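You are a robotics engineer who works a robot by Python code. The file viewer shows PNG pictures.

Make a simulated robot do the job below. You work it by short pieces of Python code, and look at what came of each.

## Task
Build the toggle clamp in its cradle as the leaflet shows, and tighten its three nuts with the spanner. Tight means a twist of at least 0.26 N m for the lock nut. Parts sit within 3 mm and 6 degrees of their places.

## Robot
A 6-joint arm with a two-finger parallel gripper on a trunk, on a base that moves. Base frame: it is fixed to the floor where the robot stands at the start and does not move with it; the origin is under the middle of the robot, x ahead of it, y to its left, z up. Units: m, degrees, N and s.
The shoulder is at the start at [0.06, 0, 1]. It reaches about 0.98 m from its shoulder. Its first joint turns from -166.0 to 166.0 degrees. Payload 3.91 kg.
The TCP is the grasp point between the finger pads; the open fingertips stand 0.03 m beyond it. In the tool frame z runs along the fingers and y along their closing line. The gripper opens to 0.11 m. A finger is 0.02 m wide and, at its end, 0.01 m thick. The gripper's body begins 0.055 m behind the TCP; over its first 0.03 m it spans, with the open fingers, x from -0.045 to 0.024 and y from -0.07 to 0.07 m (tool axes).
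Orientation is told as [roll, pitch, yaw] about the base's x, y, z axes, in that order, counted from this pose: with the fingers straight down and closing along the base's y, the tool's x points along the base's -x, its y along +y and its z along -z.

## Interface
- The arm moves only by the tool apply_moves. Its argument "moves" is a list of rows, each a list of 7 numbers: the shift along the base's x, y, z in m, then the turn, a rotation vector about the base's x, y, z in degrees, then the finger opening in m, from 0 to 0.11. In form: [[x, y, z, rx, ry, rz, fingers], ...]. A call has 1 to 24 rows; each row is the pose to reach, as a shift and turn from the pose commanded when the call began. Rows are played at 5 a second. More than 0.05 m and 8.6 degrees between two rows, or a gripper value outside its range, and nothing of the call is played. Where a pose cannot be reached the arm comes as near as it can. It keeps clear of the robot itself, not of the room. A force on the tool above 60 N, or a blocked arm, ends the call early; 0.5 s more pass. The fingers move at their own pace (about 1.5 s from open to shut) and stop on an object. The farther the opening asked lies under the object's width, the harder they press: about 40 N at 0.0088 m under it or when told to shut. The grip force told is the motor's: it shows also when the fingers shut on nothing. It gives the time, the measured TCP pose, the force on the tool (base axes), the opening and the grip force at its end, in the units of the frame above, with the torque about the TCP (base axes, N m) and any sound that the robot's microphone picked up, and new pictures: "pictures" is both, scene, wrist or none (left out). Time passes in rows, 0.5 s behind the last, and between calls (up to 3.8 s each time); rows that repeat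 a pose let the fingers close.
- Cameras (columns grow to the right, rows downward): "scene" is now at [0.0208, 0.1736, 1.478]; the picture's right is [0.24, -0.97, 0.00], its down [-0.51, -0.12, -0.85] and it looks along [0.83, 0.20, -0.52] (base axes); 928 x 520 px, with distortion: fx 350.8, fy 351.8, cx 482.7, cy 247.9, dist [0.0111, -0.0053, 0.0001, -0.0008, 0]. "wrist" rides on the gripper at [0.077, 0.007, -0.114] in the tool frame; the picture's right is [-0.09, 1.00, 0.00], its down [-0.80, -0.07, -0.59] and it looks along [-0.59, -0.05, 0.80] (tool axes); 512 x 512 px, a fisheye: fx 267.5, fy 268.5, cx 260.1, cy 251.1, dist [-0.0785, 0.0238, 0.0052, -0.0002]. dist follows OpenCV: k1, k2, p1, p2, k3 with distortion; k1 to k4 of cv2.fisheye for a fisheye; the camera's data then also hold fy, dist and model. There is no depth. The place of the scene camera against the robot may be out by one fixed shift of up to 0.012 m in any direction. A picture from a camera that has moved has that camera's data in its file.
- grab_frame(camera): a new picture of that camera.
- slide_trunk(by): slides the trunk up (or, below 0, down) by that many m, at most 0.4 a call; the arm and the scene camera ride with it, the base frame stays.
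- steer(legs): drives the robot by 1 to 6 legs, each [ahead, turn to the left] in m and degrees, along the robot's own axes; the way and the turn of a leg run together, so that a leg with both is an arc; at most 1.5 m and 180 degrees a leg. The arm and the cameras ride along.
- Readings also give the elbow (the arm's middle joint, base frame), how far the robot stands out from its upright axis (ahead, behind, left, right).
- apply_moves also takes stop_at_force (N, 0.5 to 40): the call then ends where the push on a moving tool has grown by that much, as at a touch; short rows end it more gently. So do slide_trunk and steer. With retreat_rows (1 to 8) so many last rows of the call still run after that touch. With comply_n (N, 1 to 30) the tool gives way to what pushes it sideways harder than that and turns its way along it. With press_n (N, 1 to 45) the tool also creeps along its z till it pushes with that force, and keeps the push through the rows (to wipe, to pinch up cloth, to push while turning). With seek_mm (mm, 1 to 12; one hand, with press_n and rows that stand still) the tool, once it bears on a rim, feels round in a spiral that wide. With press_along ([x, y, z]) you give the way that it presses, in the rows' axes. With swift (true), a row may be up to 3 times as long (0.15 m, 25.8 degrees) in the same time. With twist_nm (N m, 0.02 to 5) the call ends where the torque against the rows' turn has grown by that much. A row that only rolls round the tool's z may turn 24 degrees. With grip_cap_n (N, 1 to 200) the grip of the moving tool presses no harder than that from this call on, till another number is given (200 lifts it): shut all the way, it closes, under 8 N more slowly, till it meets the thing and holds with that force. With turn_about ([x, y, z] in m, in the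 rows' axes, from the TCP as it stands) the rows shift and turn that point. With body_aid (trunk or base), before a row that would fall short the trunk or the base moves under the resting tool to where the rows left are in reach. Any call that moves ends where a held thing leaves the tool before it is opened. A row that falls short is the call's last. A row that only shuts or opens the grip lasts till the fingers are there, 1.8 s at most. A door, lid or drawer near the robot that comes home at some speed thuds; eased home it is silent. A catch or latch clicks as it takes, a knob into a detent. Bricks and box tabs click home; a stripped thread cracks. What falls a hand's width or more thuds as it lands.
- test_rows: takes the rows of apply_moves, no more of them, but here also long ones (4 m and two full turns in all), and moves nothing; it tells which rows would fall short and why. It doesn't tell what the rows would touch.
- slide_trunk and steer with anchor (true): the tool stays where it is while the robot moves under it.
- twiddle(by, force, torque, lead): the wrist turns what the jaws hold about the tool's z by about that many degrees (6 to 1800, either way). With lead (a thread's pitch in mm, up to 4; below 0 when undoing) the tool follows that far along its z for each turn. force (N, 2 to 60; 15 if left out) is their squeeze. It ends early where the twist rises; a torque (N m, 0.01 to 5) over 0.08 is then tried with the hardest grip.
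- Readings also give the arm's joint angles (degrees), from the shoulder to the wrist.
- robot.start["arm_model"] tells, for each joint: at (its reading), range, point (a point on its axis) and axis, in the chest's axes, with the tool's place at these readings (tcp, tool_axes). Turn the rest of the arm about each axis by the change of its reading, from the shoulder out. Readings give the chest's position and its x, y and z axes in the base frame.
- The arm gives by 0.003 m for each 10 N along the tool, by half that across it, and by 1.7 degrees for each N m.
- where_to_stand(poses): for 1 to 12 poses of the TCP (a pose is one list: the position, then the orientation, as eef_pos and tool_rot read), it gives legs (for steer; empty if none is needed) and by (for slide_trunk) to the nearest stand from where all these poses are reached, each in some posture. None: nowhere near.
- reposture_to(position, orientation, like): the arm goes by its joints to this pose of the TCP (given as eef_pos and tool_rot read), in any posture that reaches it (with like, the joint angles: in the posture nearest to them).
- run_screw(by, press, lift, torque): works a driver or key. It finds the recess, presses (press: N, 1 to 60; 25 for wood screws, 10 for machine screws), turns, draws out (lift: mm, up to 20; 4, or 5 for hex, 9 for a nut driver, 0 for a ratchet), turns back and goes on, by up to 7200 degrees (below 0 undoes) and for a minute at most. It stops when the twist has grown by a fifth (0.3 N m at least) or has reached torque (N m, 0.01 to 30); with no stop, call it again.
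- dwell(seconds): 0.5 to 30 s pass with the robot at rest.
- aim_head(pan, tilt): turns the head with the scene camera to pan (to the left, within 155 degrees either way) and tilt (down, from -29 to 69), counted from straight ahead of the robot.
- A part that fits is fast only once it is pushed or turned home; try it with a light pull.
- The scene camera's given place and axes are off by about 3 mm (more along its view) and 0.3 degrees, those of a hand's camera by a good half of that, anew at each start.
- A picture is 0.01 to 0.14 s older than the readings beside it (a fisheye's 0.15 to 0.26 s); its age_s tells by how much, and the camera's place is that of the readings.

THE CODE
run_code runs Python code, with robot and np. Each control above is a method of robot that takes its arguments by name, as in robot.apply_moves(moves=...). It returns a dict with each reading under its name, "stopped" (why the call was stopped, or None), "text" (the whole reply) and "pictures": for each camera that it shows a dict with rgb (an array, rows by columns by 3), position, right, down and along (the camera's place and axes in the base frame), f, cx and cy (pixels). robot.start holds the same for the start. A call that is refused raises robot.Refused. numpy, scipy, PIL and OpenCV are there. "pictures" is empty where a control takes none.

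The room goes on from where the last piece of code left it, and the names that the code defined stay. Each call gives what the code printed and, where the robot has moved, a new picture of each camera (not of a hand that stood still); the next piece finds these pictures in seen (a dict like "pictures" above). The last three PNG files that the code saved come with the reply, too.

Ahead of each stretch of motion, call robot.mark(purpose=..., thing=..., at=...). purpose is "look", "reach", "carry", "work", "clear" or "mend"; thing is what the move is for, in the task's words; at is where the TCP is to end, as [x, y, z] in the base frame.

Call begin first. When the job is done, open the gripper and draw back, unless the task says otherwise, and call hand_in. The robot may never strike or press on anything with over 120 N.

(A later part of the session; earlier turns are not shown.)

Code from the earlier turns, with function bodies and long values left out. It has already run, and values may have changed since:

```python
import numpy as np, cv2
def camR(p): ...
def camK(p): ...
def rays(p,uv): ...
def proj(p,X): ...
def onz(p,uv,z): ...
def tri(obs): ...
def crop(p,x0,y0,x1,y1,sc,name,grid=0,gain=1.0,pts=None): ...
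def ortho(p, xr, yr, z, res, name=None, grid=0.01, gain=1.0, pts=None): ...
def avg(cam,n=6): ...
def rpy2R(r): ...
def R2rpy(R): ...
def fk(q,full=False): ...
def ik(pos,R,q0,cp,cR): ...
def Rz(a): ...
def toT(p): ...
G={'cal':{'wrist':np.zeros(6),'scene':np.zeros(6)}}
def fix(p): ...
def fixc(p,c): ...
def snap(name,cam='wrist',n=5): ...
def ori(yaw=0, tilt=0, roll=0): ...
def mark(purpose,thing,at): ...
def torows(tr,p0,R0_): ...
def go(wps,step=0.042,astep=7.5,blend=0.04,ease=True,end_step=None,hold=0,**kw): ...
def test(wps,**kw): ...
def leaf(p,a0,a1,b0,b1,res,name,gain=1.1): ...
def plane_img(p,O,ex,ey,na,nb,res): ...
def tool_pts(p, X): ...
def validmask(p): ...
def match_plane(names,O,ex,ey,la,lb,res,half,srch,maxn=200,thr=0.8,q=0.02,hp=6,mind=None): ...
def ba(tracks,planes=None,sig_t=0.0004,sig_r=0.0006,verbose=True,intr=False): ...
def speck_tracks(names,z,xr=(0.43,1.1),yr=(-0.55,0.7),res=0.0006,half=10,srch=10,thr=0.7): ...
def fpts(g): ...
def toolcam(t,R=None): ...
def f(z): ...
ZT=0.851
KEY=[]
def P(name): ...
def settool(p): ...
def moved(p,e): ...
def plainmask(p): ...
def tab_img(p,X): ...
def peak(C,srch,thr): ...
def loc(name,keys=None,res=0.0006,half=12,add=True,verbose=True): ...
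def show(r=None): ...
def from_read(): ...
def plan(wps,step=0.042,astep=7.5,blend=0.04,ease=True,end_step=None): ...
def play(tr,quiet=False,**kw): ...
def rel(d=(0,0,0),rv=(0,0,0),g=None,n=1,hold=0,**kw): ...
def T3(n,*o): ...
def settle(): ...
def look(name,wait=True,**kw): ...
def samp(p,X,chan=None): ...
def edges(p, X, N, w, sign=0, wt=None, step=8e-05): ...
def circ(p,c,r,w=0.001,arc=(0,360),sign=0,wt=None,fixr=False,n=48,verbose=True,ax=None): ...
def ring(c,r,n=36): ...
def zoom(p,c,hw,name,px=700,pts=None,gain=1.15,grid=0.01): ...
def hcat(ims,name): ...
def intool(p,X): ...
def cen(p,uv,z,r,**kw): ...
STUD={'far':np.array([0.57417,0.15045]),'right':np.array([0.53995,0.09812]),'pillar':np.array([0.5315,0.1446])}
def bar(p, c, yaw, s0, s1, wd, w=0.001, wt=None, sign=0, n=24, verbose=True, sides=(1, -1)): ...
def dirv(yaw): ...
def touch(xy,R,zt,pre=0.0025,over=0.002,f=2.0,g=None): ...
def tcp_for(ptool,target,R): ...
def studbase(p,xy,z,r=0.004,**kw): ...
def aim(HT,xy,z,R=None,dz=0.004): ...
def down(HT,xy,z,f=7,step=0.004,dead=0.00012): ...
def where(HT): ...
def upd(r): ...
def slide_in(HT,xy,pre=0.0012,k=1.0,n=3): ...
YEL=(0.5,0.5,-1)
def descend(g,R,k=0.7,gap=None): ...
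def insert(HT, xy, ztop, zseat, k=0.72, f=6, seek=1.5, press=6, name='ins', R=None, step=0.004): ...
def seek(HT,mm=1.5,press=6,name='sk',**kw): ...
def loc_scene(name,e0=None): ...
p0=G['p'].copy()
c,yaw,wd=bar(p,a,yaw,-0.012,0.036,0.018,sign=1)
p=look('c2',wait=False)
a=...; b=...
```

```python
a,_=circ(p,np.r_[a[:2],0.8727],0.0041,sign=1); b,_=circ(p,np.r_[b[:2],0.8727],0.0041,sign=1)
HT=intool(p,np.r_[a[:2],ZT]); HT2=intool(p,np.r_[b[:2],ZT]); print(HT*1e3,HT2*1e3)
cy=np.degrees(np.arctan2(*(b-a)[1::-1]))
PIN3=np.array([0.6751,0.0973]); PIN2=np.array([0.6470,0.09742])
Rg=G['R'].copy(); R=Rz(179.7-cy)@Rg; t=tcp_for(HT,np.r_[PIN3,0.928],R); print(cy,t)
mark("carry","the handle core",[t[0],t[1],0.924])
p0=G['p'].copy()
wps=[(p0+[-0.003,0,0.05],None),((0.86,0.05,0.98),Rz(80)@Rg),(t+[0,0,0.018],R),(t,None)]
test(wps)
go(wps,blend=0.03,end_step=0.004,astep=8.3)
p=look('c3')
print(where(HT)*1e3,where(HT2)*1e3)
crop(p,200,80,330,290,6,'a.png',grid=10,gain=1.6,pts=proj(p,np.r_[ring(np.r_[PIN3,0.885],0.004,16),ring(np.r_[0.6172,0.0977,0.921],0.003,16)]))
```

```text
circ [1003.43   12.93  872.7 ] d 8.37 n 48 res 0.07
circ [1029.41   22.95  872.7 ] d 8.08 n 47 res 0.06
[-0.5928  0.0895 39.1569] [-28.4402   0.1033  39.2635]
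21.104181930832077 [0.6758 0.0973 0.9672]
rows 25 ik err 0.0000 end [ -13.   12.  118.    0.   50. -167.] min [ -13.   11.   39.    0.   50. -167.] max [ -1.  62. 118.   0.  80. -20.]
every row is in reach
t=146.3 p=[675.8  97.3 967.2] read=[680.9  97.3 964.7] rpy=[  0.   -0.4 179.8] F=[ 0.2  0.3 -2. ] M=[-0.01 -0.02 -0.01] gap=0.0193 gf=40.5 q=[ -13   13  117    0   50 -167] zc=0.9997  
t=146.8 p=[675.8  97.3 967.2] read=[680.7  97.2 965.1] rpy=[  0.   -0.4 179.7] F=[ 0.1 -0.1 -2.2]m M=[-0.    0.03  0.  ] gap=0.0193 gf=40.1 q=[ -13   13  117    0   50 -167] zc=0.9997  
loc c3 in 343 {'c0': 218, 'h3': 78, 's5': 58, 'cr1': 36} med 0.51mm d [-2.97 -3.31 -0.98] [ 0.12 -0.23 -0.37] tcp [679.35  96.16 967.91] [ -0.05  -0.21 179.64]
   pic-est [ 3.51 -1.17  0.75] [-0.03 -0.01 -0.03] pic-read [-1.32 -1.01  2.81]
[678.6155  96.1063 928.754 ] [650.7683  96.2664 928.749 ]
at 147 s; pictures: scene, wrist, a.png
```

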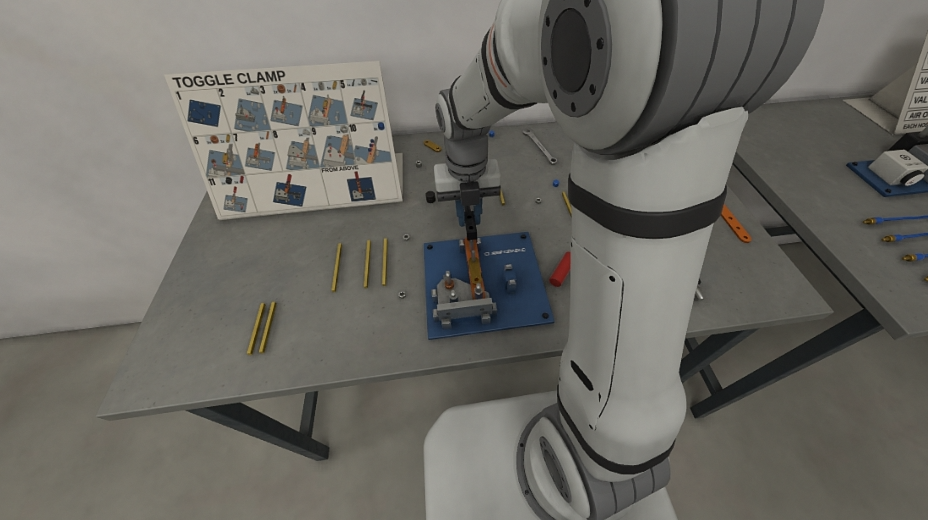

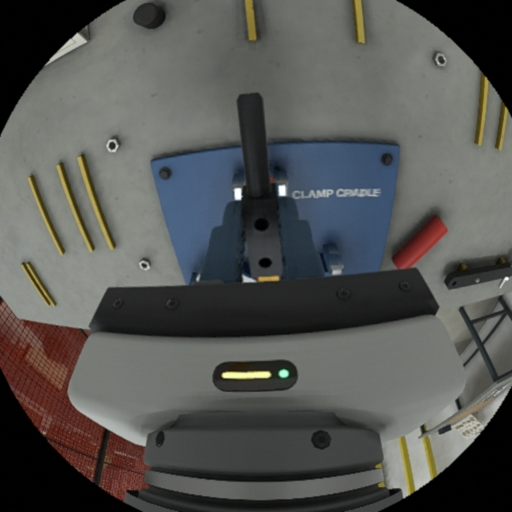

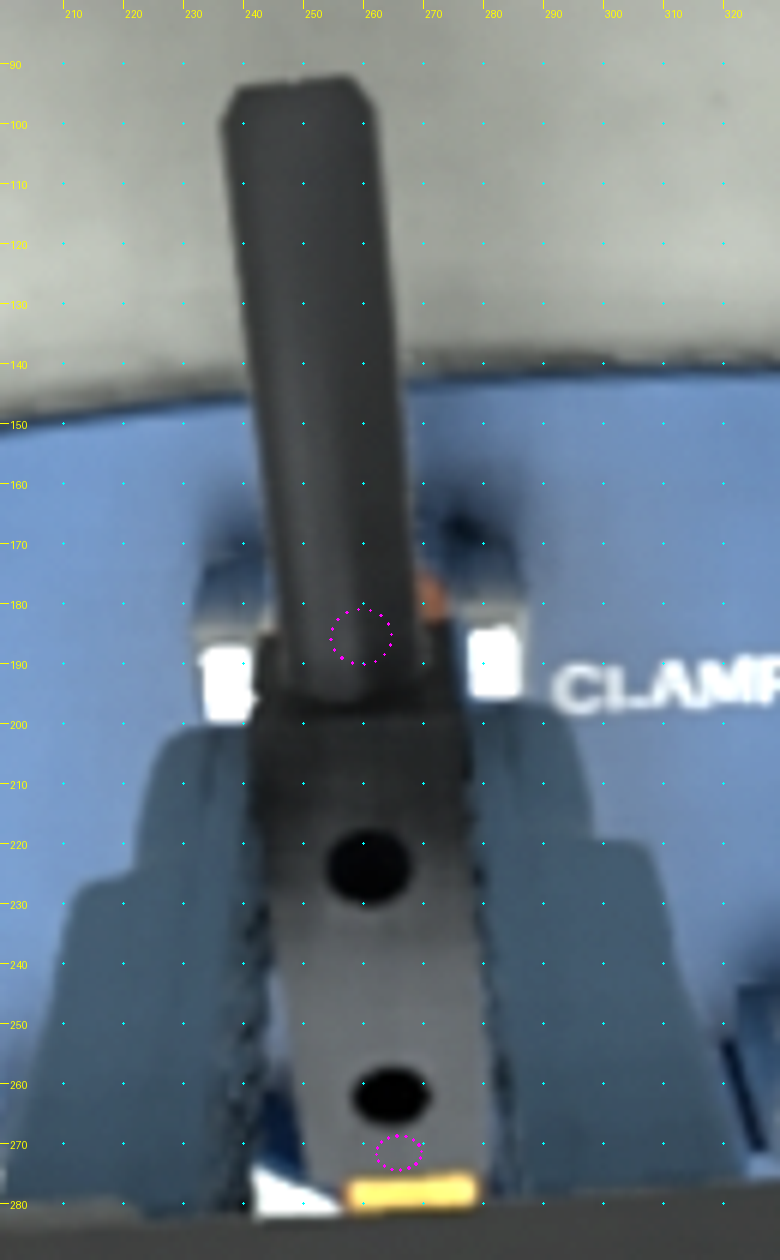

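```python
def blob(p,uv,r=7,thr=0.5,dark=False):
    u,v=int(round(uv[0])),int(round(uv[1])); a=p['rgb'][v-r:v+r+1,u-r:u+r+1].astype(float).min(2) if not dark else -p['rgb'][v-r:v+r+1,u-r:u+r+1].astype(float).max(2)
    a=cv2.resize(a,None,fx=8,fy=8,interpolation=cv2.INTER_CUBIC); t=np.percentile(a,25)*(1-thr)+thr*a[8*r+4-12:8*r+4+12,8*r+4-12:8*r+4+12].mean()
    n,lab=cv2.connectedComponents((a>t).astype(np.uint8)); ys,xs=np.nonzero(lab==lab[8*r+4,8*r+4]); return np.array([u-r+(xs.mean()+.5)/8-.5,v-r+(ys.mean()+.5)/8-.5])
c0,c3,h3=P('c0'),P('c3'),P('h3')
for n,q in (('h l',(0.6706,0.1148,0.8875)),('h r',(0.6712,0.0798,0.8875))):
    print(n,[np.round(onz(k,blob(k,proj(k,q),9,0.7),0.8875)*1e3,2) for k in (c0,c3,P('cr1'))])
for n,q in (('scr l',(0.689,0.1833,0.8593)),('scr r',(0.689,-0.0205,0.8593))):
    print(n,[np.round(onz(k,blob(k,proj(k,q),11,0.5,True),0.8585)*1e3,2) for k in (c0,c3,h3)])
print('nut',[np.round(onz(k,blob(k,proj(k,(0.729,0.2335,0.857)),4,0.5,True),0.857)*1e3,2) for k in (c0,c3)])
```

```text
h l [array([671.36, 115.5 , 887.5 ]), array([671.23, 115.37, 887.5 ]), array([669.42, 115.07, 887.5 ])]
h r [array([671.26,  80.26, 887.5 ]), array([670.87,  80.21, 887.5 ]), array([670.98,  79.74, 887.5 ])]
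scr l [array([689.25, 183.53, 858.5 ]), array([688.66, 183.54, 858.5 ]), array([689.93, 183.48, 858.5 ])]
scr r [array([687.58, -22.3 , 858.5 ]), array([687.16, -22.35, 858.5 ]), array([688.22, -22.67, 858.5 ])]
nut [array([728.21, 234.12, 857.  ]), array([728.2 , 233.88, 857.  ])]
at 147 s; pictures: none, as the robot has not moved
```

```python
T=np.array([0.6743,0.09725]); e=T-where(HT)[:2]
rel(d=np.r_[e*0.85,-0.004],n=2)
p=look('c4',add=False); print(where(HT)*1e3,where(HT2)*1e3)
print(insert(HT,T,0.921,0.885,name='c5'))
```

```text
t=147.4 p=[675.7  97.1 963.9] read=[678.   98.6 960.3] rpy=[  0.   -0.4 179.7] F=[-0.1 -0.1 -2.6] M=[0.01 0.02 0.04] gap=0.0193 gf=40.5 q=[ -14   13  118    0   49 -166] zc=0.9997  
t=147.9 p=[675.7  97.1 963.9] read=[678.2  98.7 960.4] rpy=[  0.   -0.4 179.7] F=[-0.1 -0.  -2. ]m M=[0.   0.   0.01] gap=0.0193 gf=39.5 q=[ -14   13  118    0   49 -166] zc=0.9997  
loc c4 in 619 {'c3': 426, 'c0': 230, 'cr1': 30, 's5': 6, 'h3': 12} med 0.36mm d [-3.39 -2.73 -0.43] [ 0.08 -0.18 -0.26] tcp [676.11  96.64 963.32] [ -0.05  -0.25 179.64]
   pic-est [ 0.42 -0.48 -0.59] [-0.    0.04 -0.01] pic-read [-2.1  -2.02  2.92]
[675.3447  96.5946 924.1618] [647.4976  96.7583 924.1759]
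corr [-0.75  0.47]
t=150.9 p=[673.6  96.4 924.4] read=[675.7  98.4 921.5] rpy=[  0.    0.1 179.6] F=[-0.2  0.2 -1.8] M=[0.   0.04 0.01] gap=0.0193 gf=39.8 q=[ -14   16  121    0   43 -166] zc=0.9997 STOP:stopped in row 11: the force on the tool changed by as much as was asked; the commanded pose now lies on the row's line, as far along as the tool got ["stopped in row 11: the force on the tool changed by as much as was asked; the commanded pose now lies on the row's line, as far along as the tool got"]
t=151.4 p=[673.6  96.4 924.4] read=[675.7  98.4 921.6] rpy=[  0.    0.1 179.6] F=[ 0.4 -0.2 -2.2]m M=[-0.03 -0.02  0.  ] gap=0.0193 gf=39.9 q=[ -14   16  121    0   43 -166] zc=0.9997  
loc c5 in 578 {'c3': 398, 'c0': 239, 'cr1': 28, 'h3': 16, 's5': 10} med 0.37mm d [-2.73 -2.8  -1.16] [ 0.05 -0.1  -0.12] tcp [674.19  97.53 924.78] [ -0.03   0.21 179.61]
   pic-est [0.57 1.16 0.36] [-0.02  0.04  0.07] pic-read [-1.52 -0.85  3.18]
at [673.74  97.47 885.62]
0.0006199705021519009
at 151 s; pictures: scene, wrist
```

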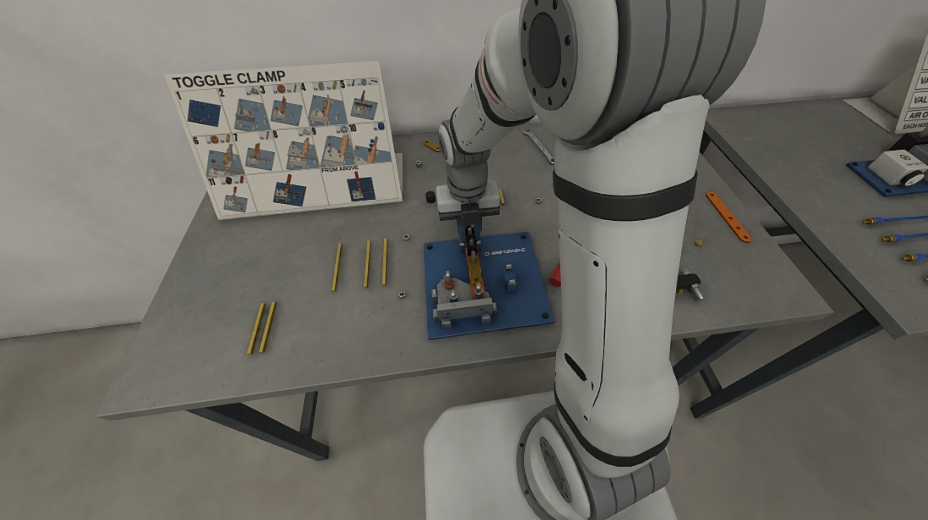

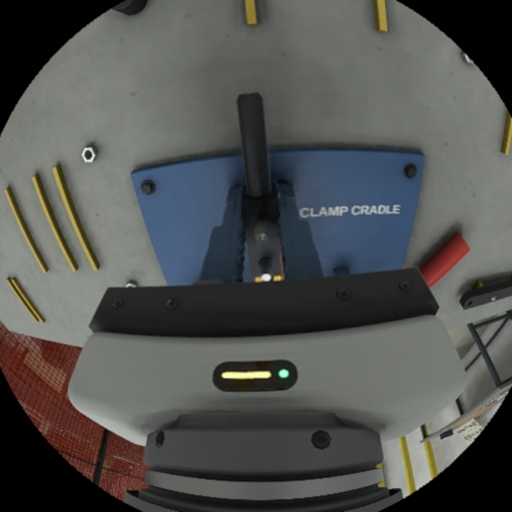

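```python
c1,c2,s5=P('c1'),P('c2'),P('s5')
hcat([crop(c1,400,120,512,360,4.5,None,grid=20,gain=1.6),crop(c2,400,120,512,360,4.5,None,grid=20,gain=1.6),crop(s5,365,50,445,215,6,None,grid=10,gain=1.2)],'a.png')
u1=cen(c1,(452.5,234),0.863,0.004,sign=1,w=0.002); u2=cen(c2,(469.5,246.5),0.863,0.004,sign=1,w=0.002)
T3('small spacer',(c1,u1),(c2,u2),(s5,(418,162)))
T3('washer',(c1,(395,204.5)),(c2,(412.5,217.5)),(s5,(449.8,159.7)))
print(onz(s5,[(402,201),(403,153.5)],0.853))
print(T3('top',(s5,(379.5,61)),(P('lf1'),(145,290))))
crop(P('lf1'),60,0,260,300,4,'b.png',grid=20)
```

```text
circ [974.72 197.36 863.  ] d 7.81 n 44 res 0.04
circ [974.41 196.9  863.  ] d 6.63 n 32 res 0.03
small spacer [974.7 197.8 862.6] [[0.0, -0.1], [0.0, 0.2], [0.0, 0.0]]
washer [973.  114.  861.4] [[0.4, -0.3], [-0.3, 0.7], [0.1, 0.1]]
[[0.8451 0.2422 0.853 ]
 [1.03   0.2383 0.853 ]]
top [ 994.9  242.4 1118. ] [[-2.1, -2.5], [-3.8, -4.3]]
[0.9949 0.2424 1.118 ]
at 151 s; pictures: a.png, b.png
```

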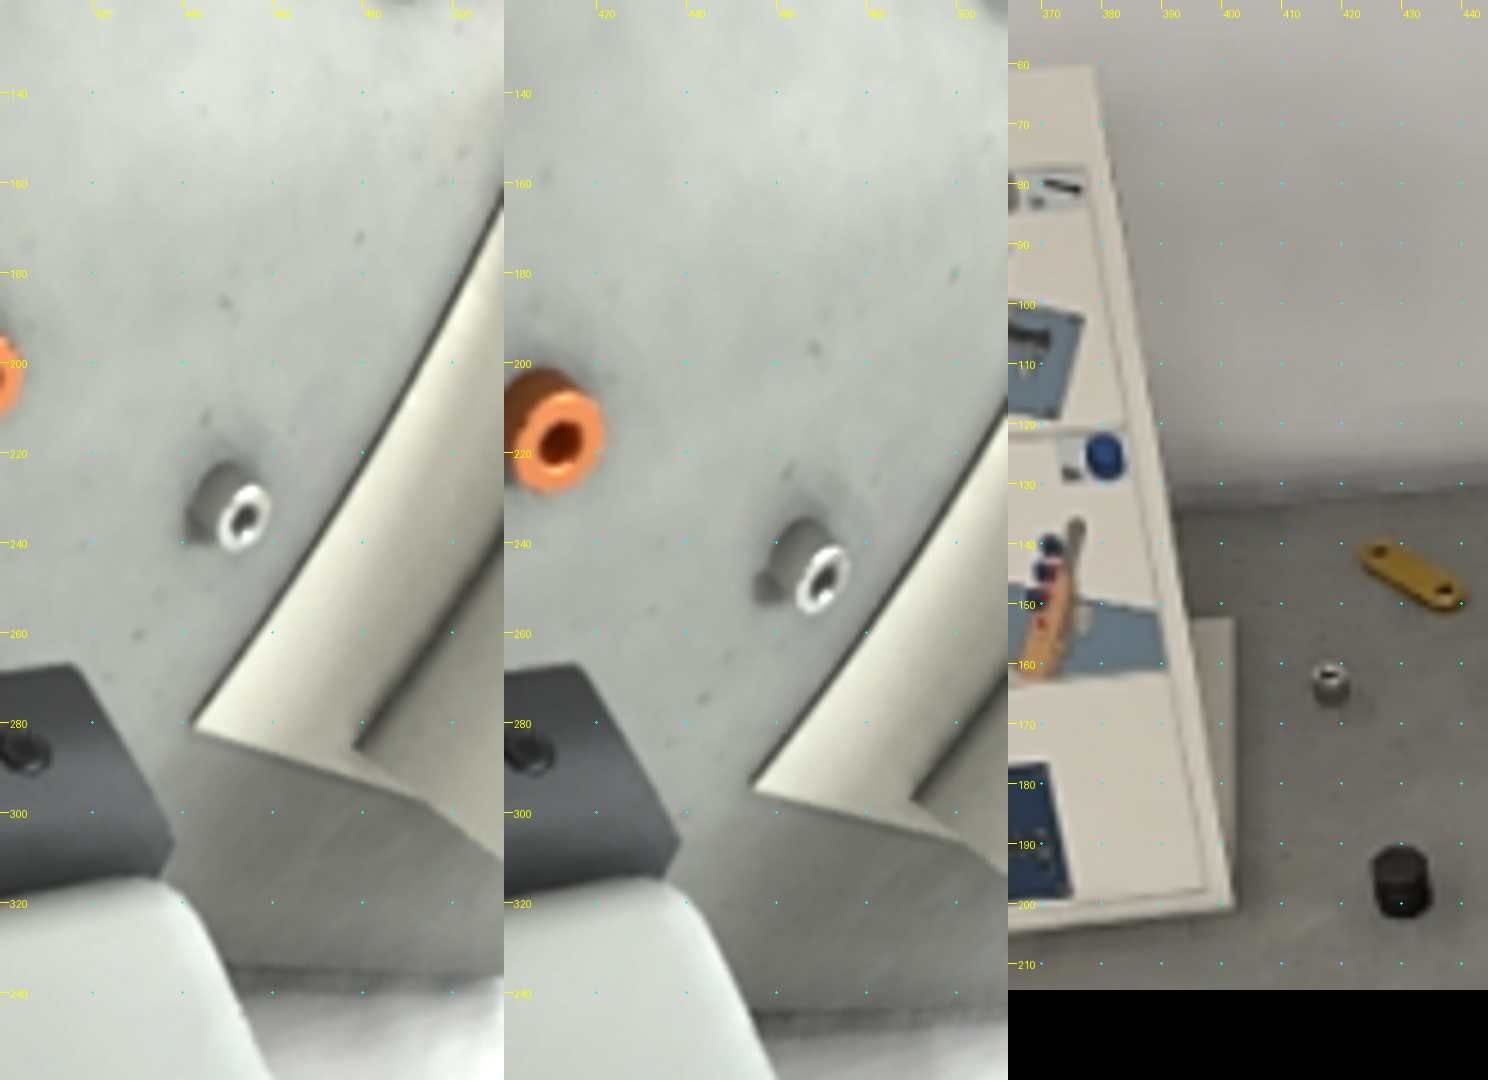

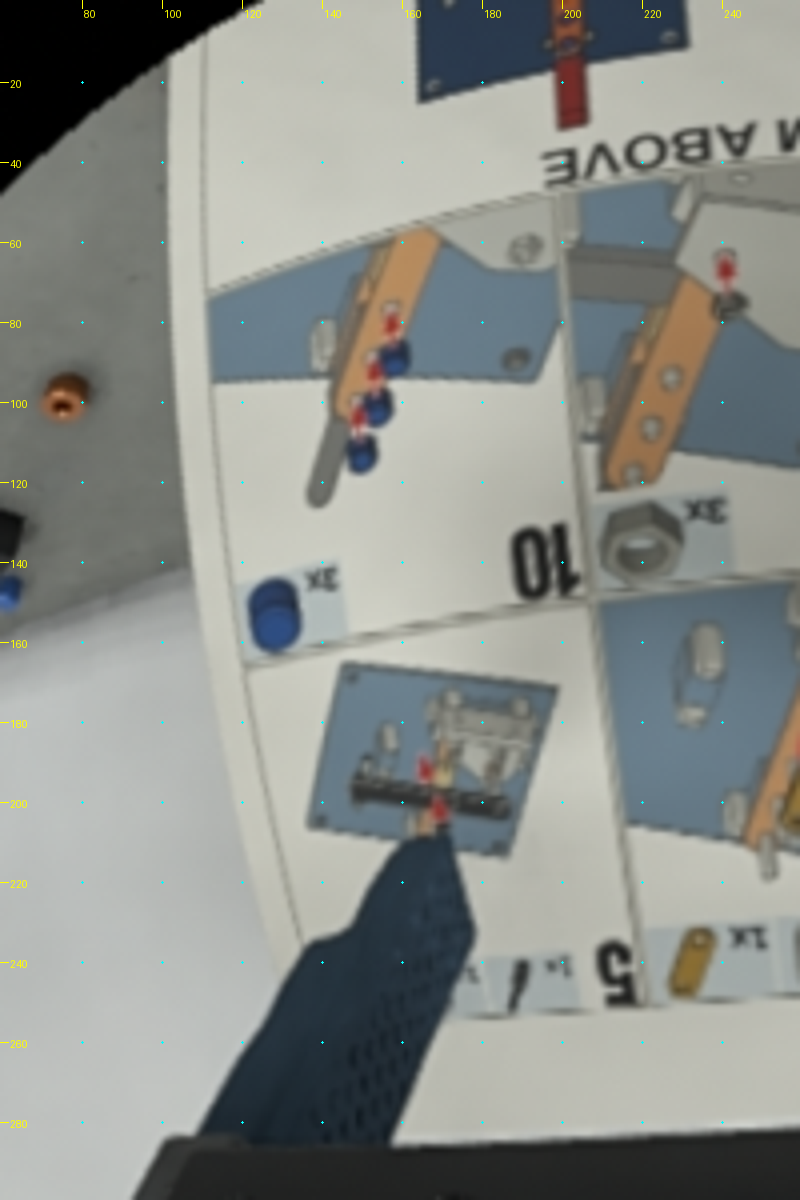

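```python
R=ori(90,22); C=np.array([0.9747,0.1977,ZT+0.0037]); g=C-R@np.array([0.003,0,0.0316]); print(g)
mark("clear","the handle core",G['p']+[0,0,0.05])
rel(g=0.030)
p0=G['p'].copy()
wps=[(p0+[0,0,0.05],None),((0.90,0.11,0.97),R),(g+[0,-0.015,0.055],None),(g+[0,0,0.028],None)]
test(wps)
mark("reach","the small spacer",g)
go(wps,blend=0.03,end_step=0.005,astep=8.3)
p=look('m1')
zoom(p,(0.9747,0.1977,0.863),0.02,'a.png',gain=1.4)
```

```text
[0.9747 0.1886 0.8851]
t=152.0 p=[674.2  97.5 924.8] read=[674.2  98.3 922.5] rpy=[  0.    0.1 179.6] F=[-0.1 -0.2 -0.8]m M=[-0.04  0.03 -0.01] gap=0.0307 gf=0.2 q=[ -14   16  121    0   42 -166] zc=0.9998  
rows 19 ik err 0.0000 end [ -9.  58.  49.  23.  70. -88.] min [ -14.   12.   49.   -0.   45. -166.] max [ -4.  58. 120.  24.  72. -88.]
every row is in reach
t=156.5 p=[974.7 188.6 913.1] read=[975.2 188.9 910.6] rpy=[ -0.1 -22.2  90.3] F=[ 0.2 -0.2 -0.5] M=[-0.03 -0.    0.03] gap=0.0307 gf=0.0 q=[ -9  58  50  23  70 -89] zc=0.9997  
t=157.0 p=[974.7 188.6 913.1] read=[975.5 189.  910.9] rpy=[ -0.1 -22.2  90.3] F=[ 0.1  0.1 -0.2]m M=[-0.01  0.01 -0.02] gap=0.0307 gf=0.0 q=[ -9  58  50  23  70 -89] zc=0.9997  
loc m1 in 160 {'c1': 96, 'c2': 76, 'c3': 30, 'c0': 11, 's5': 22} med 0.46mm d [-4.43 -1.02 -0.47] [ 0.05 -0.19 -0.18] tcp [970.71 186.64 912.58] [ -0.3  -22.27  90.38]
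   pic-est [-3.99 -2.   -0.54] [ 0.27 -0.27  0.26] pic-read [-4.8  -2.34  1.68]
at 157 s; pictures: scene, wrist, a.png
```

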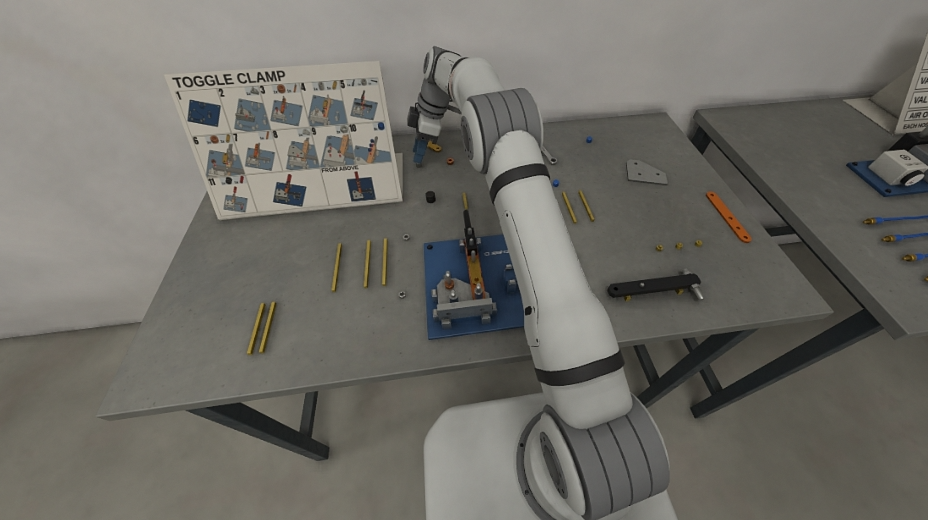

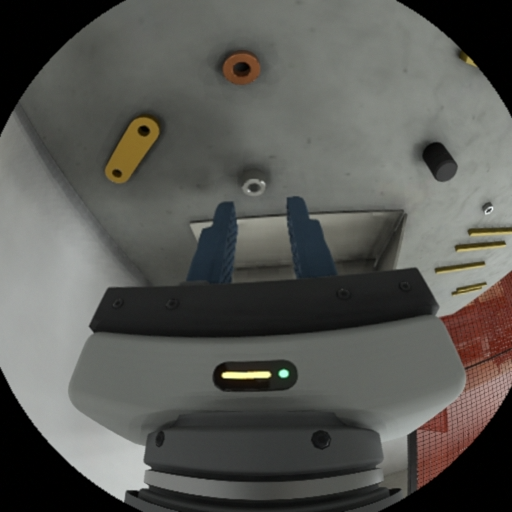

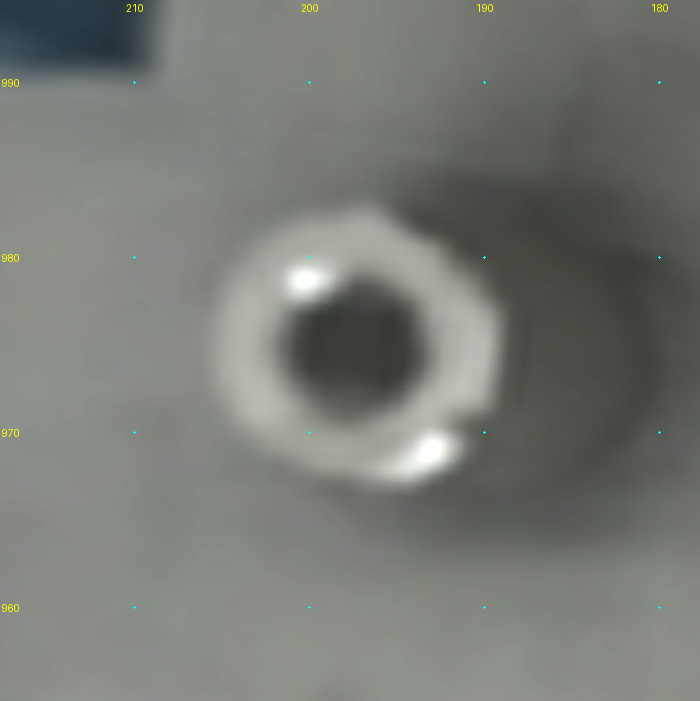

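```python
c,_=circ(p,(0.9748,0.1977,0.8627),0.0042,sign=1)
R=ori(90,22); g=np.r_[c[:2],ZT+0.0038]-R@np.array([0.003,0,0.0316])
descend(g,R,k=0.85)
rel(g=0.0,hold=2)
p=look('m2',wait=False)
c,_=circ(p,c,0.0042,sign=1,w=0.002); c2_,_=circ(p,np.r_[c[:2],0.8625],0.008,arc=(45,135),fixr=True); cb,_=circ(p,np.r_[c[:2],0.8515],0.008,arc=(230,310),fixr=True)
HT=intool(p,np.r_[c[:2],ZT]); print(HT*1e3)
hcat([crop(p,230,180,295,250,10,None,grid=10,gain=1.5),zoom(p,c,0.02,None,gain=1.5,pts=ring(c,0.008))],'a.png')
```

```text
circ [974.83 197.7  862.7 ] d 8.19 n 48 res 0.06
t=158.4 p=[974.2 188.3 885.2] read=[979.  192.1 883.7] rpy=[ -0.1 -22.   89.8] F=[-0.3 -0.1 -0.7] M=[ 0.03 -0.05 -0.01] gap=0.0307 gf=0.0 q=[ -9  61  49  24  68 -89] zc=0.9997  
t=159.5 p=[974.2 188.3 885.2] read=[979.2 192.1 883.5] rpy=[ -0.1 -22.   89.8] F=[-0.1  0.3 -0.2]m M=[0.   0.01 0.04] gap=0.0143 gf=40.3 q=[ -9  61  49  24  68 -89] zc=0.9997  
loc m2 in 150 {'m1': 168, 'c1': 76, 's5': 5, 'c3': 2, 'c2': 7} med 0.43mm d [-4.55 -0.81 -0.85] [ 0.02 -0.01 -0.08] tcp [975.12 188.96 885.04] [ -0.25 -22.23  89.87]
   pic-est [ 0.91  0.62 -0.19] [ 0.23 -0.24 -0.23] pic-read [-4.09 -3.17  1.54]
circ [975.14 197.51 862.7 ] d 7.78 n 39 res 0.14
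circ [974.66 197.94 862.5 ] d 16.00 n 38 res 0.08
circ [975.57 198.27 851.5 ] d 16.00 n 36 res 0.11
[ 4.9651  0.1571 34.7397]
at 160 s; pictures: scene, wrist, a.png
```

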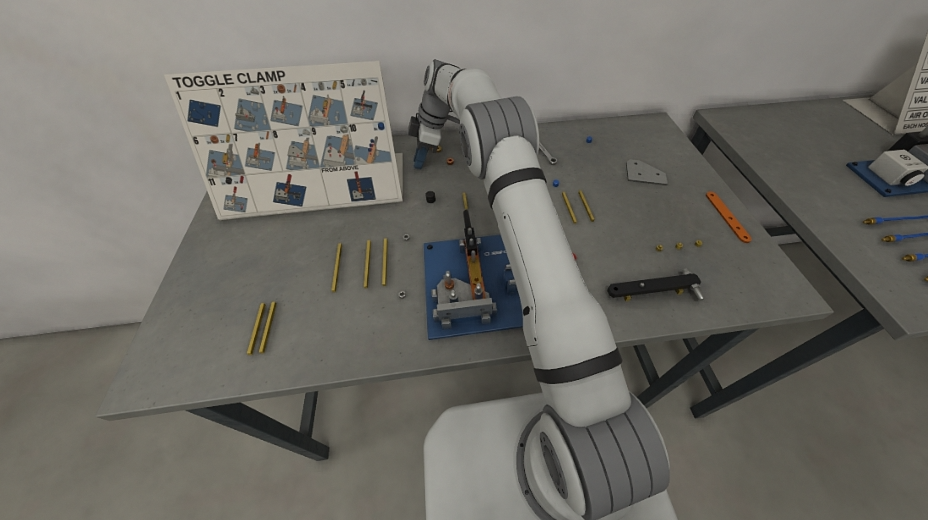

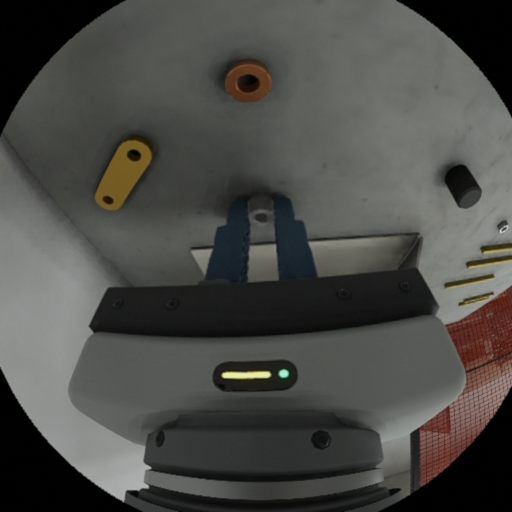

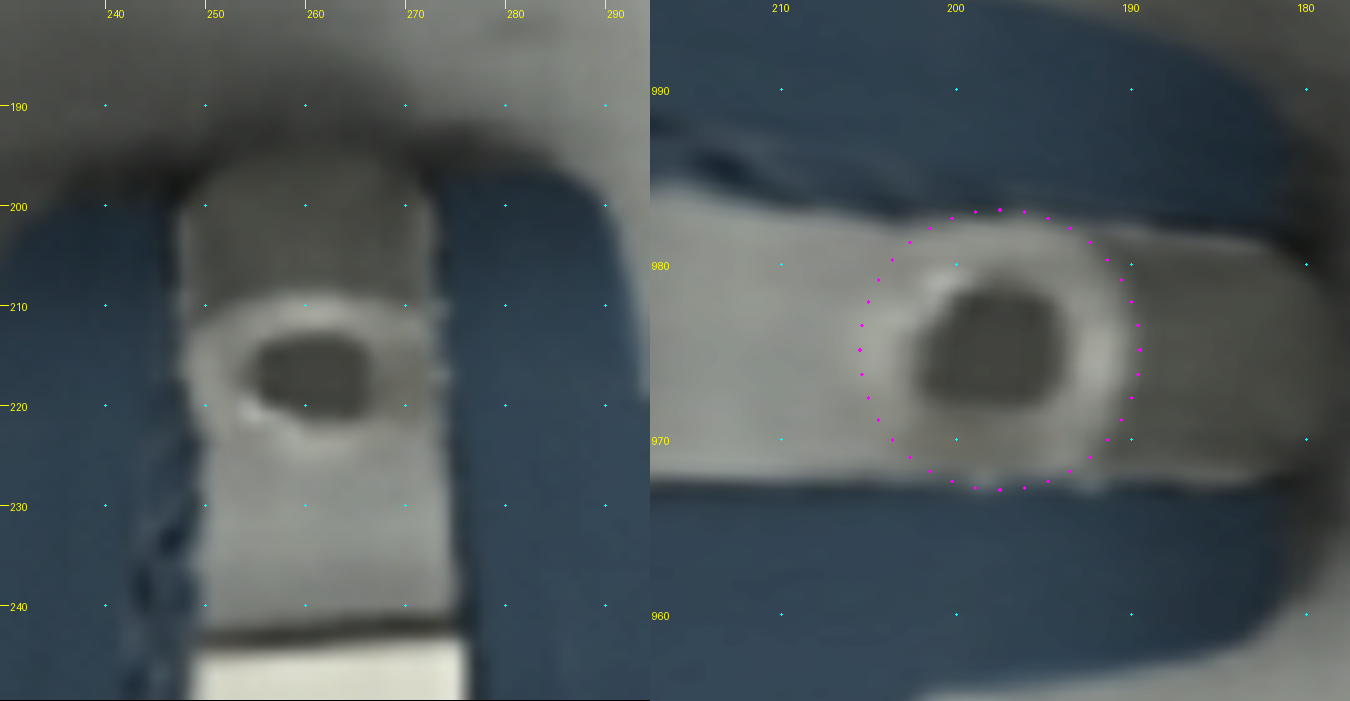

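```python
HT=intool(p,np.array([0.9752,0.1978,ZT])); Rg=G['R'].copy(); R=Rz(-89.87)@Rg
PIN1=np.array([0.6172,0.0976]); t=tcp_for(HT,np.r_[PIN1,0.928],R); print(t)
p0=G['p'].copy()
wps=[(p0+[0,-0.008,0.045],None),((0.92,0.11,0.97),None),(t+[0.03,0,0.022],R),(t+[0,0,0.014],None),(t,None)]
test(wps)
mark("carry","the small spacer",t-[0,0,0.038])
go(wps,blend=0.03,end_step=0.004,astep=8.3)
p=look('m3')
print(where(HT)*1e3)
studbase(p,PIN1,0.890,wt=YEL,sign=1,w=0.0012); circ(p,np.r_[STUD['right'],0.9256],0.0031,w=0.0007); circ(p,np.r_[STUD['pillar'],0.9256],0.0031,w=0.0007)
lh,_=circ(p,(0.5732,0.0976,0.890),0.0041,wt=(1,-1.2,0),sign=-1)
crop(p,200,80,330,290,6,'a.png',grid=10,gain=1.3,pts=proj(p,np.r_[ring(np.r_[PIN1,0.890],0.004,16),ring(lh,0.004,16)]))
```

```text
[0.6084 0.0977 0.962 ]
rows 19 ik err 0.0000 end [-20.  -4. 142. -21.  22.  38.] min [-20.  -5.  51. -21.  22. -95.] max [ -3.  58. 142.  26.  71.  38.]
every row is in reach
t=164.0 p=[608.4  97.7 962. ] read=[611.6 100.5 959.9] rpy=[  0.2 -21.7   0.1] F=[0.5 1.1 0.3] M=[-0.    0.02  0.06] gap=0.0143 gf=40.5 q=[-20  -3 141 -19  22  36] zc=0.9997  
t=164.5 p=[608.4  97.7 962. ] read=[611.6 100.5 960.1] rpy=[  0.2 -21.7   0.1] F=[-0.2 -0.1 -0.4]m M=[-0.01 -0.01  0.01] gap=0.0143 gf=40.1 q=[-20  -3 141 -19  22  36] zc=0.9997  
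loc m3 in 546 {'cr1': 126, 'h3': 225, 'l3': 121, 'w3': 24, 's5': 117, 't3': 7} med 0.47mm d [-0.85 -0.6  -0.03] [ 0.08  0.02 -0.2 ] tcp [609.04  97.88 962.48] [  0.29 -21.87  -0.03]
   pic-est [0.69 0.22 0.45] [0.51 0.37 0.18] pic-read [-2.51 -2.58  2.38]
[617.6675  98.1458 928.3911]
circ [616.    97.53 890.  ] d 8.00 n 45 res 0.04
circ [538.91  98.15 925.6 ] d 6.08 n 35 res 0.04
circ [531.23 144.06 925.6 ] d 5.87 n 46 res 0.04
circ [572.48  97.64 890.  ] d 8.04 n 48 res 0.07
at 165 s; pictures: scene, wrist, a.png
```

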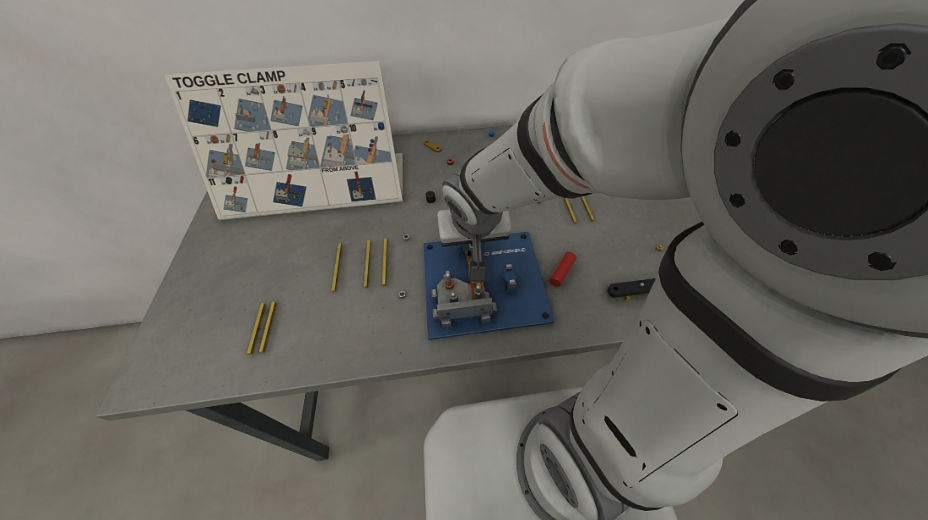

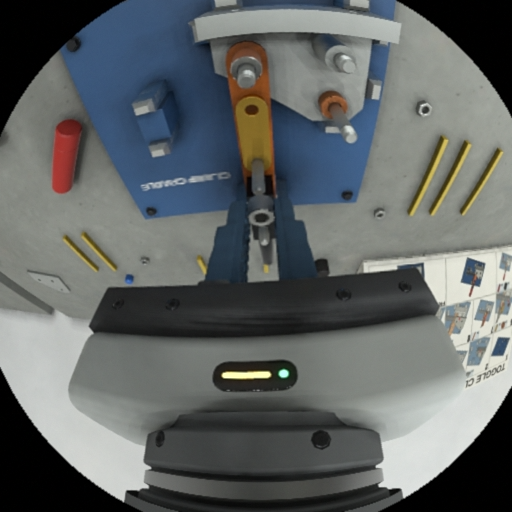

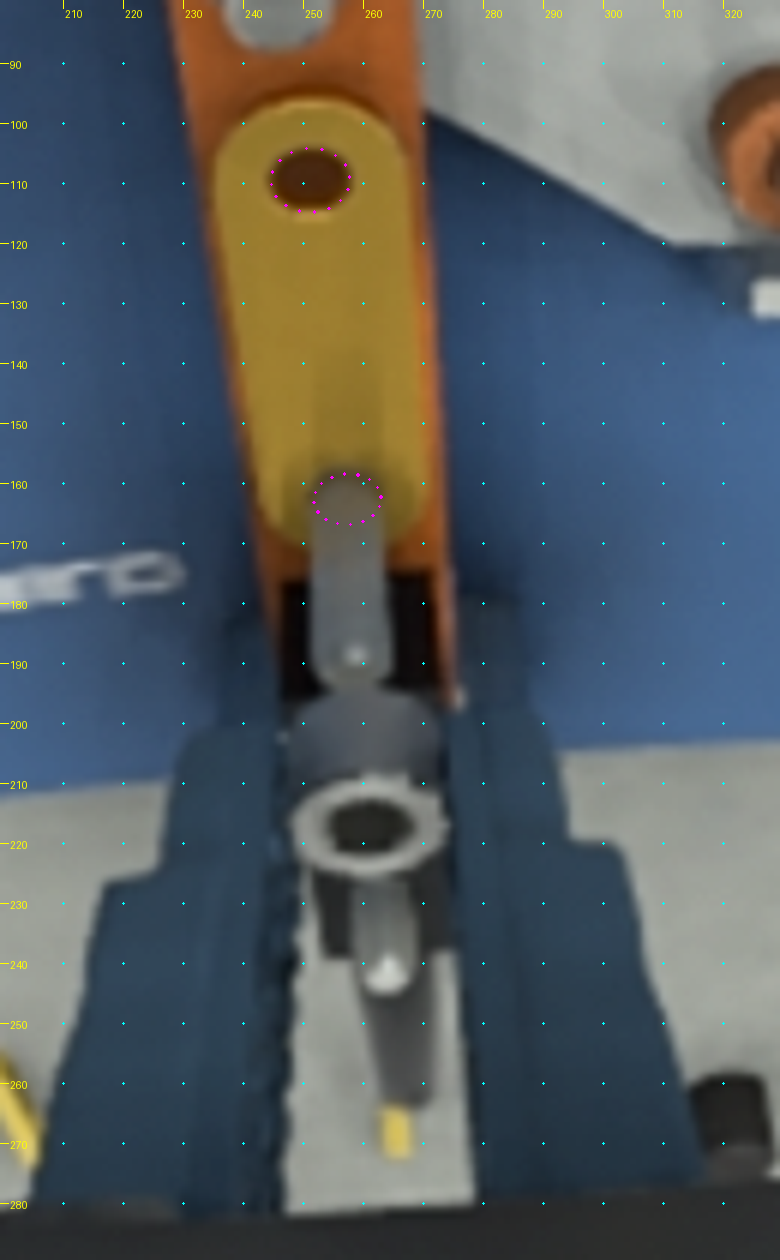

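```python
test([(G['p']+[-0.001,0,-0.041],None)])
T=np.array([0.6167,0.09755])
print(insert(HT,T,0.921,0.890,name='m4',k=0.9))
```

```text
rows 3 ik err 0.0000 end [-20.   2. 144. -29.  15.  46.] min [-20.  -2. 142. -29.  15.  38.] max [-20.   2. 144. -21.  20.  46.]
every row is in reach
corr [-0.87 -0.54]
t=167.5 p=[608.5  97.1 924.4] read=[611.   99.7 922. ] rpy=[  0.2 -21.7   0.1] F=[0.  0.1 1.5] M=[ 0.02 -0.04  0.03] gap=0.0143 gf=40.4 q=[-20   2 144 -28  15  46] zc=0.9997 STOP:stopped in row 11: the force on the tool changed by as much as was asked; the commanded pose now lies on the row's line, as far along as the tool got ["stopped in row 11: the force on the tool changed by as much as was asked; the commanded pose now lies on the row's line, as far along as the tool got"]
t=168.0 p=[608.5  97.1 924.4] read=[611.   99.7 922. ] rpy=[  0.2 -21.7   0.1] F=[-0.4  0.3  1.1]m M=[-0.02 -0.02  0.  ] gap=0.0143 gf=40.0 q=[-20   2 144 -28  15  46] zc=0.9997  
loc m4 in 254 {'cr1': 75, 'h3': 124, 'l3': 60, 's5': 17, 't3': 14, 'w3': 12} med 0.39mm d [ 0.66 -1.68 -1.42] [ 0.12 -0.08 -0.13] tcp [608.46  97.56 923.98] [  0.31 -21.86   0.01]
   pic-est [-0.04  0.46 -0.4 ] [0.01 0.   0.05] pic-read [-2.54 -2.12  1.98]
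at [617.08  97.85 889.89]
-0.00011005844157696565
at 168 s; pictures: scene, wrist
```

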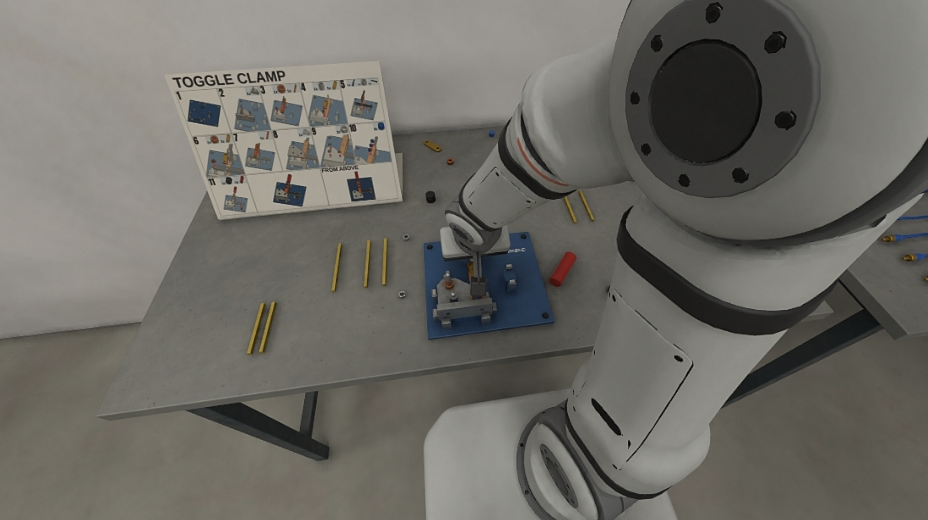

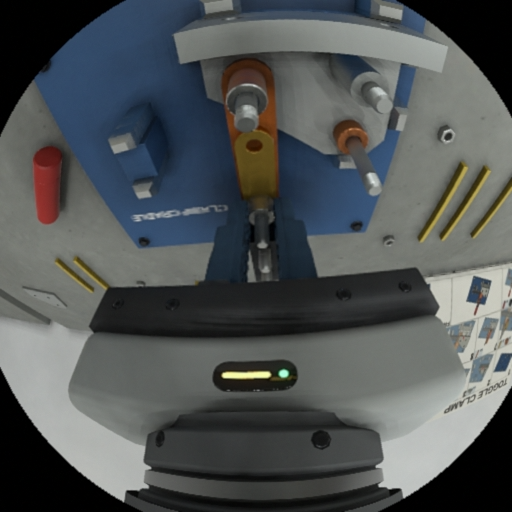

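```python
g=np.array([0.5222,-0.246,0.8936])
mark("clear","the small spacer",G['p']+[0,0,0.05])
rel(g=0.026)
p0=G['p'].copy()
wps=[(p0+[0,0,0.055],None),((0.56,-0.12,0.985),ori(-60),0.04),(g+[0,0,0.07],ori(-90.3)),(g+[0,0,0.028],None)]
test(wps)
mark("reach","the clamp arm",g)
go(wps,blend=0.03,end_step=0.005,astep=8.3)
p=look('a1')
ortho(p,(0.47,0.56),(-0.345,-0.14),0.875,0.00015,'a.png',gain=1.5)
```

```text
t=168.9 p=[608.5  97.6 924. ] read=[611.   99.7 921.8] rpy=[  0.2 -21.7   0.1] F=[ 0.3  0.2 -0.1]m M=[-0.02 -0.02  0.01] gap=0.0256 gf=0.1 q=[-20   2 144 -28  15  46] zc=0.9997  
rows 17 ik err 0.0000 end [ 43.   8. 132.   0.  39.  47.] min [-20.  -8. 130. -23.  18.  33.] max [ 43.   8. 143.   0.  49.  48.]
every row is in reach
t=173.1 p=[ 522.2 -246.   921.6] read=[ 526.4 -243.2  919.7] rpy=[ -0.2   0.1 -90.3] F=[-1.1 -0.8 -0.6] M=[0.01 0.01 0.  ] gap=0.0396 gf=0.2 q=[ 42   9 132   0  39  48] zc=0.9997  
t=173.6 p=[ 522.2 -246.   921.6] read=[ 526.3 -243.1  920. ] rpy=[ -0.2  -0.  -90.3] F=[-0.3 -0.1 -0.3]m M=[ 0.02  0.04 -0.05] gap=0.0396 gf=0.1 q=[ 42   9 132   0  39  48] zc=0.9997  
loc a1 in 421 {'W2': 227, 'w1': 144, 'l1': 54, 'w2': 38, 'h1': 31, 's5': 30} med 0.49mm d [ 0.38 -0.26 -0.86] [-0.02  0.1  -0.11] tcp [ 524.81 -243.21  921.53] [ -0.25  -0.11 -90.27]
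   pic-est [ 2.61  2.79 -0.07] [-0.11  0.25  0.03] pic-read [-1.54 -0.09  1.53]
at 174 s; pictures: scene, wrist, a.png
```

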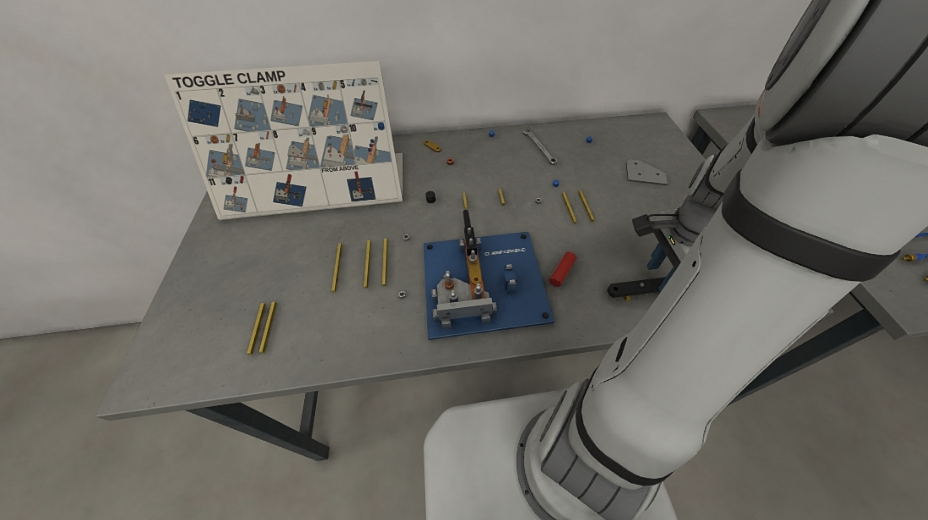

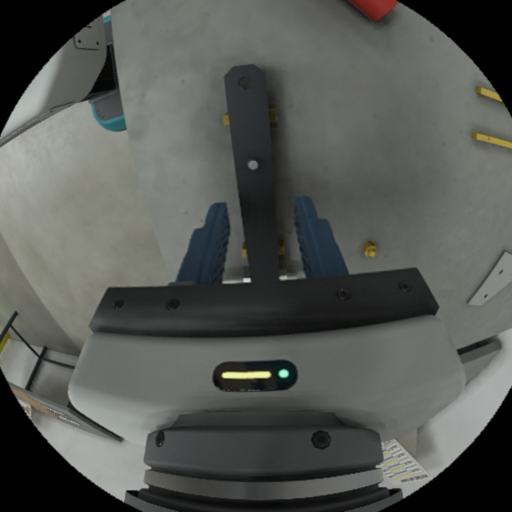

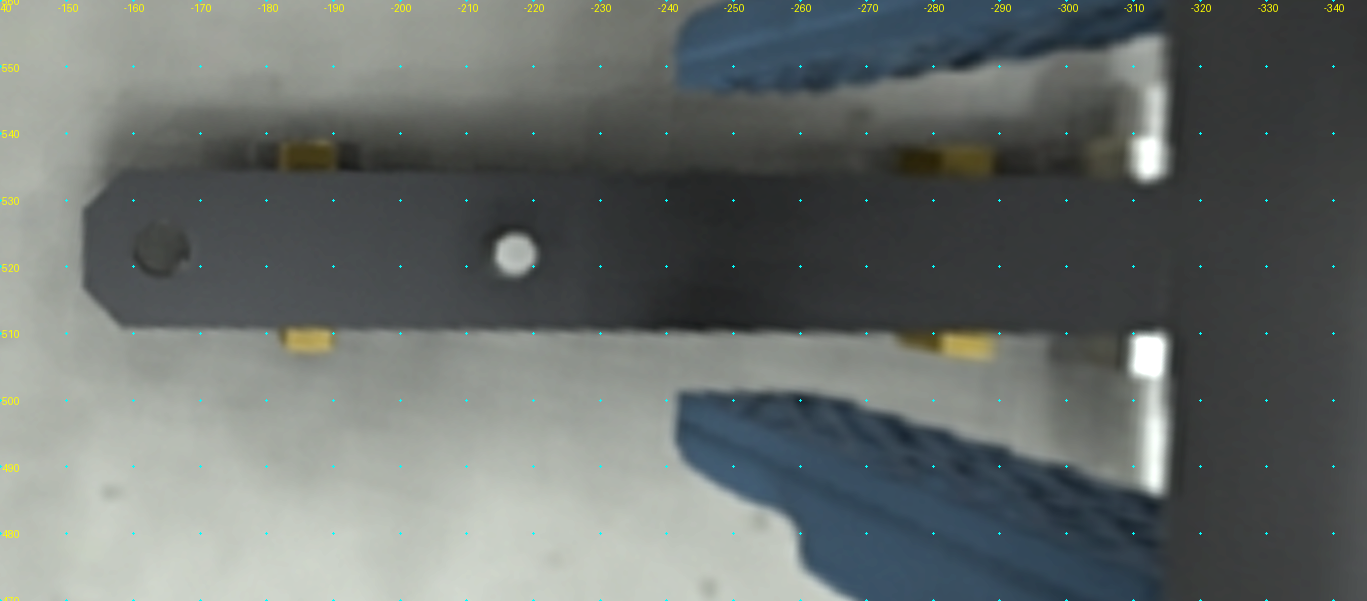

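```python
h,_=circ(p,(0.5226,-0.1641,0.875),0.0041)
c,yaw,wd=bar(p,h,-90.3,0.03,0.11,0.024,sign=1)
g=c+0.082*dirv(yaw); g[2]=0.8936
descend(g,ori(yaw),k=0.7)
rel(g=0.0,hold=2)
p=look('a2',wait=False,add=False)
h,_=circ(p,h,0.0041,w=0.0015); c,ay,wd=bar(p,h,-90.3,0.0,0.065,0.024,sign=1)
pn,_=circ(p,np.r_[(c+0.052*dirv(ay))[:2],0.879],0.003,sign=-1,w=0.0012); print(np.linalg.norm((pn-h)[:2]))
HT=intool(p,np.r_[c[:2],0.863]); HP=intool(p,np.r_[pn[:2],0.863]); print(HT*1e3,HP*1e3)
zoom(p,h,0.016,'a.png',gain=2.2,pts=ring(c,0.0041))
```

```text
circ [ 522.59 -164.18  875.  ] d 8.50 n 41 res 0.06
bar [ 523.17 -164.18  875.  ] yaw -90.50 w 24.53 n 40 res 0.13
t=174.8 p=[ 523.2 -245.3  893.6] read=[ 523.1 -244.8  889.8] rpy=[ -0.1   0.1 -90.8] F=[0.6 0.6 0.4] M=[ 0.01 -0.01  0.  ] gap=0.0396 gf=0.2 q=[ 43  12 134   0  34  48] zc=0.9997  
t=176.0 p=[ 523.2 -245.3  893.6] read=[ 523.1 -244.7  889.6] rpy=[ -0.1   0.1 -90.7] F=[-0.5 -0.1  0.2]m M=[-0.11  0.   -0.05] gap=0.0234 gf=39.5 q=[ 43  12 134   0  34  48] zc=0.9997  
loc a2 in 497 {'W2': 190, 'a1': 355, 'h1': 11, 'w1': 31, 's5': 10, 'w2': 5} med 0.38mm d [ 0.27 -0.29  0.09] [ 0.06  0.12 -0.26] tcp [ 522.74 -244.56  893.63] [ -0.18  -0.08 -90.8 ]
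   pic-est [-0.42  0.73  0.03] [-0.08  0.18 -0.29] pic-read [-0.38  0.18  4.03]
circ [ 523.97 -164.2   875.  ] d 8.57 n 41 res 0.05
bar [ 524.37 -164.2   875.  ] yaw -90.73 w 24.71 n 42 res 0.09
circ [ 523.13 -216.03  879.  ] d 5.78 n 48 res 0.07
0.051843165647518924
[80.4151  0.6025 30.5155] [28.5688  0.0927 30.5882]
at 176 s; pictures: scene, wrist, a.png
```

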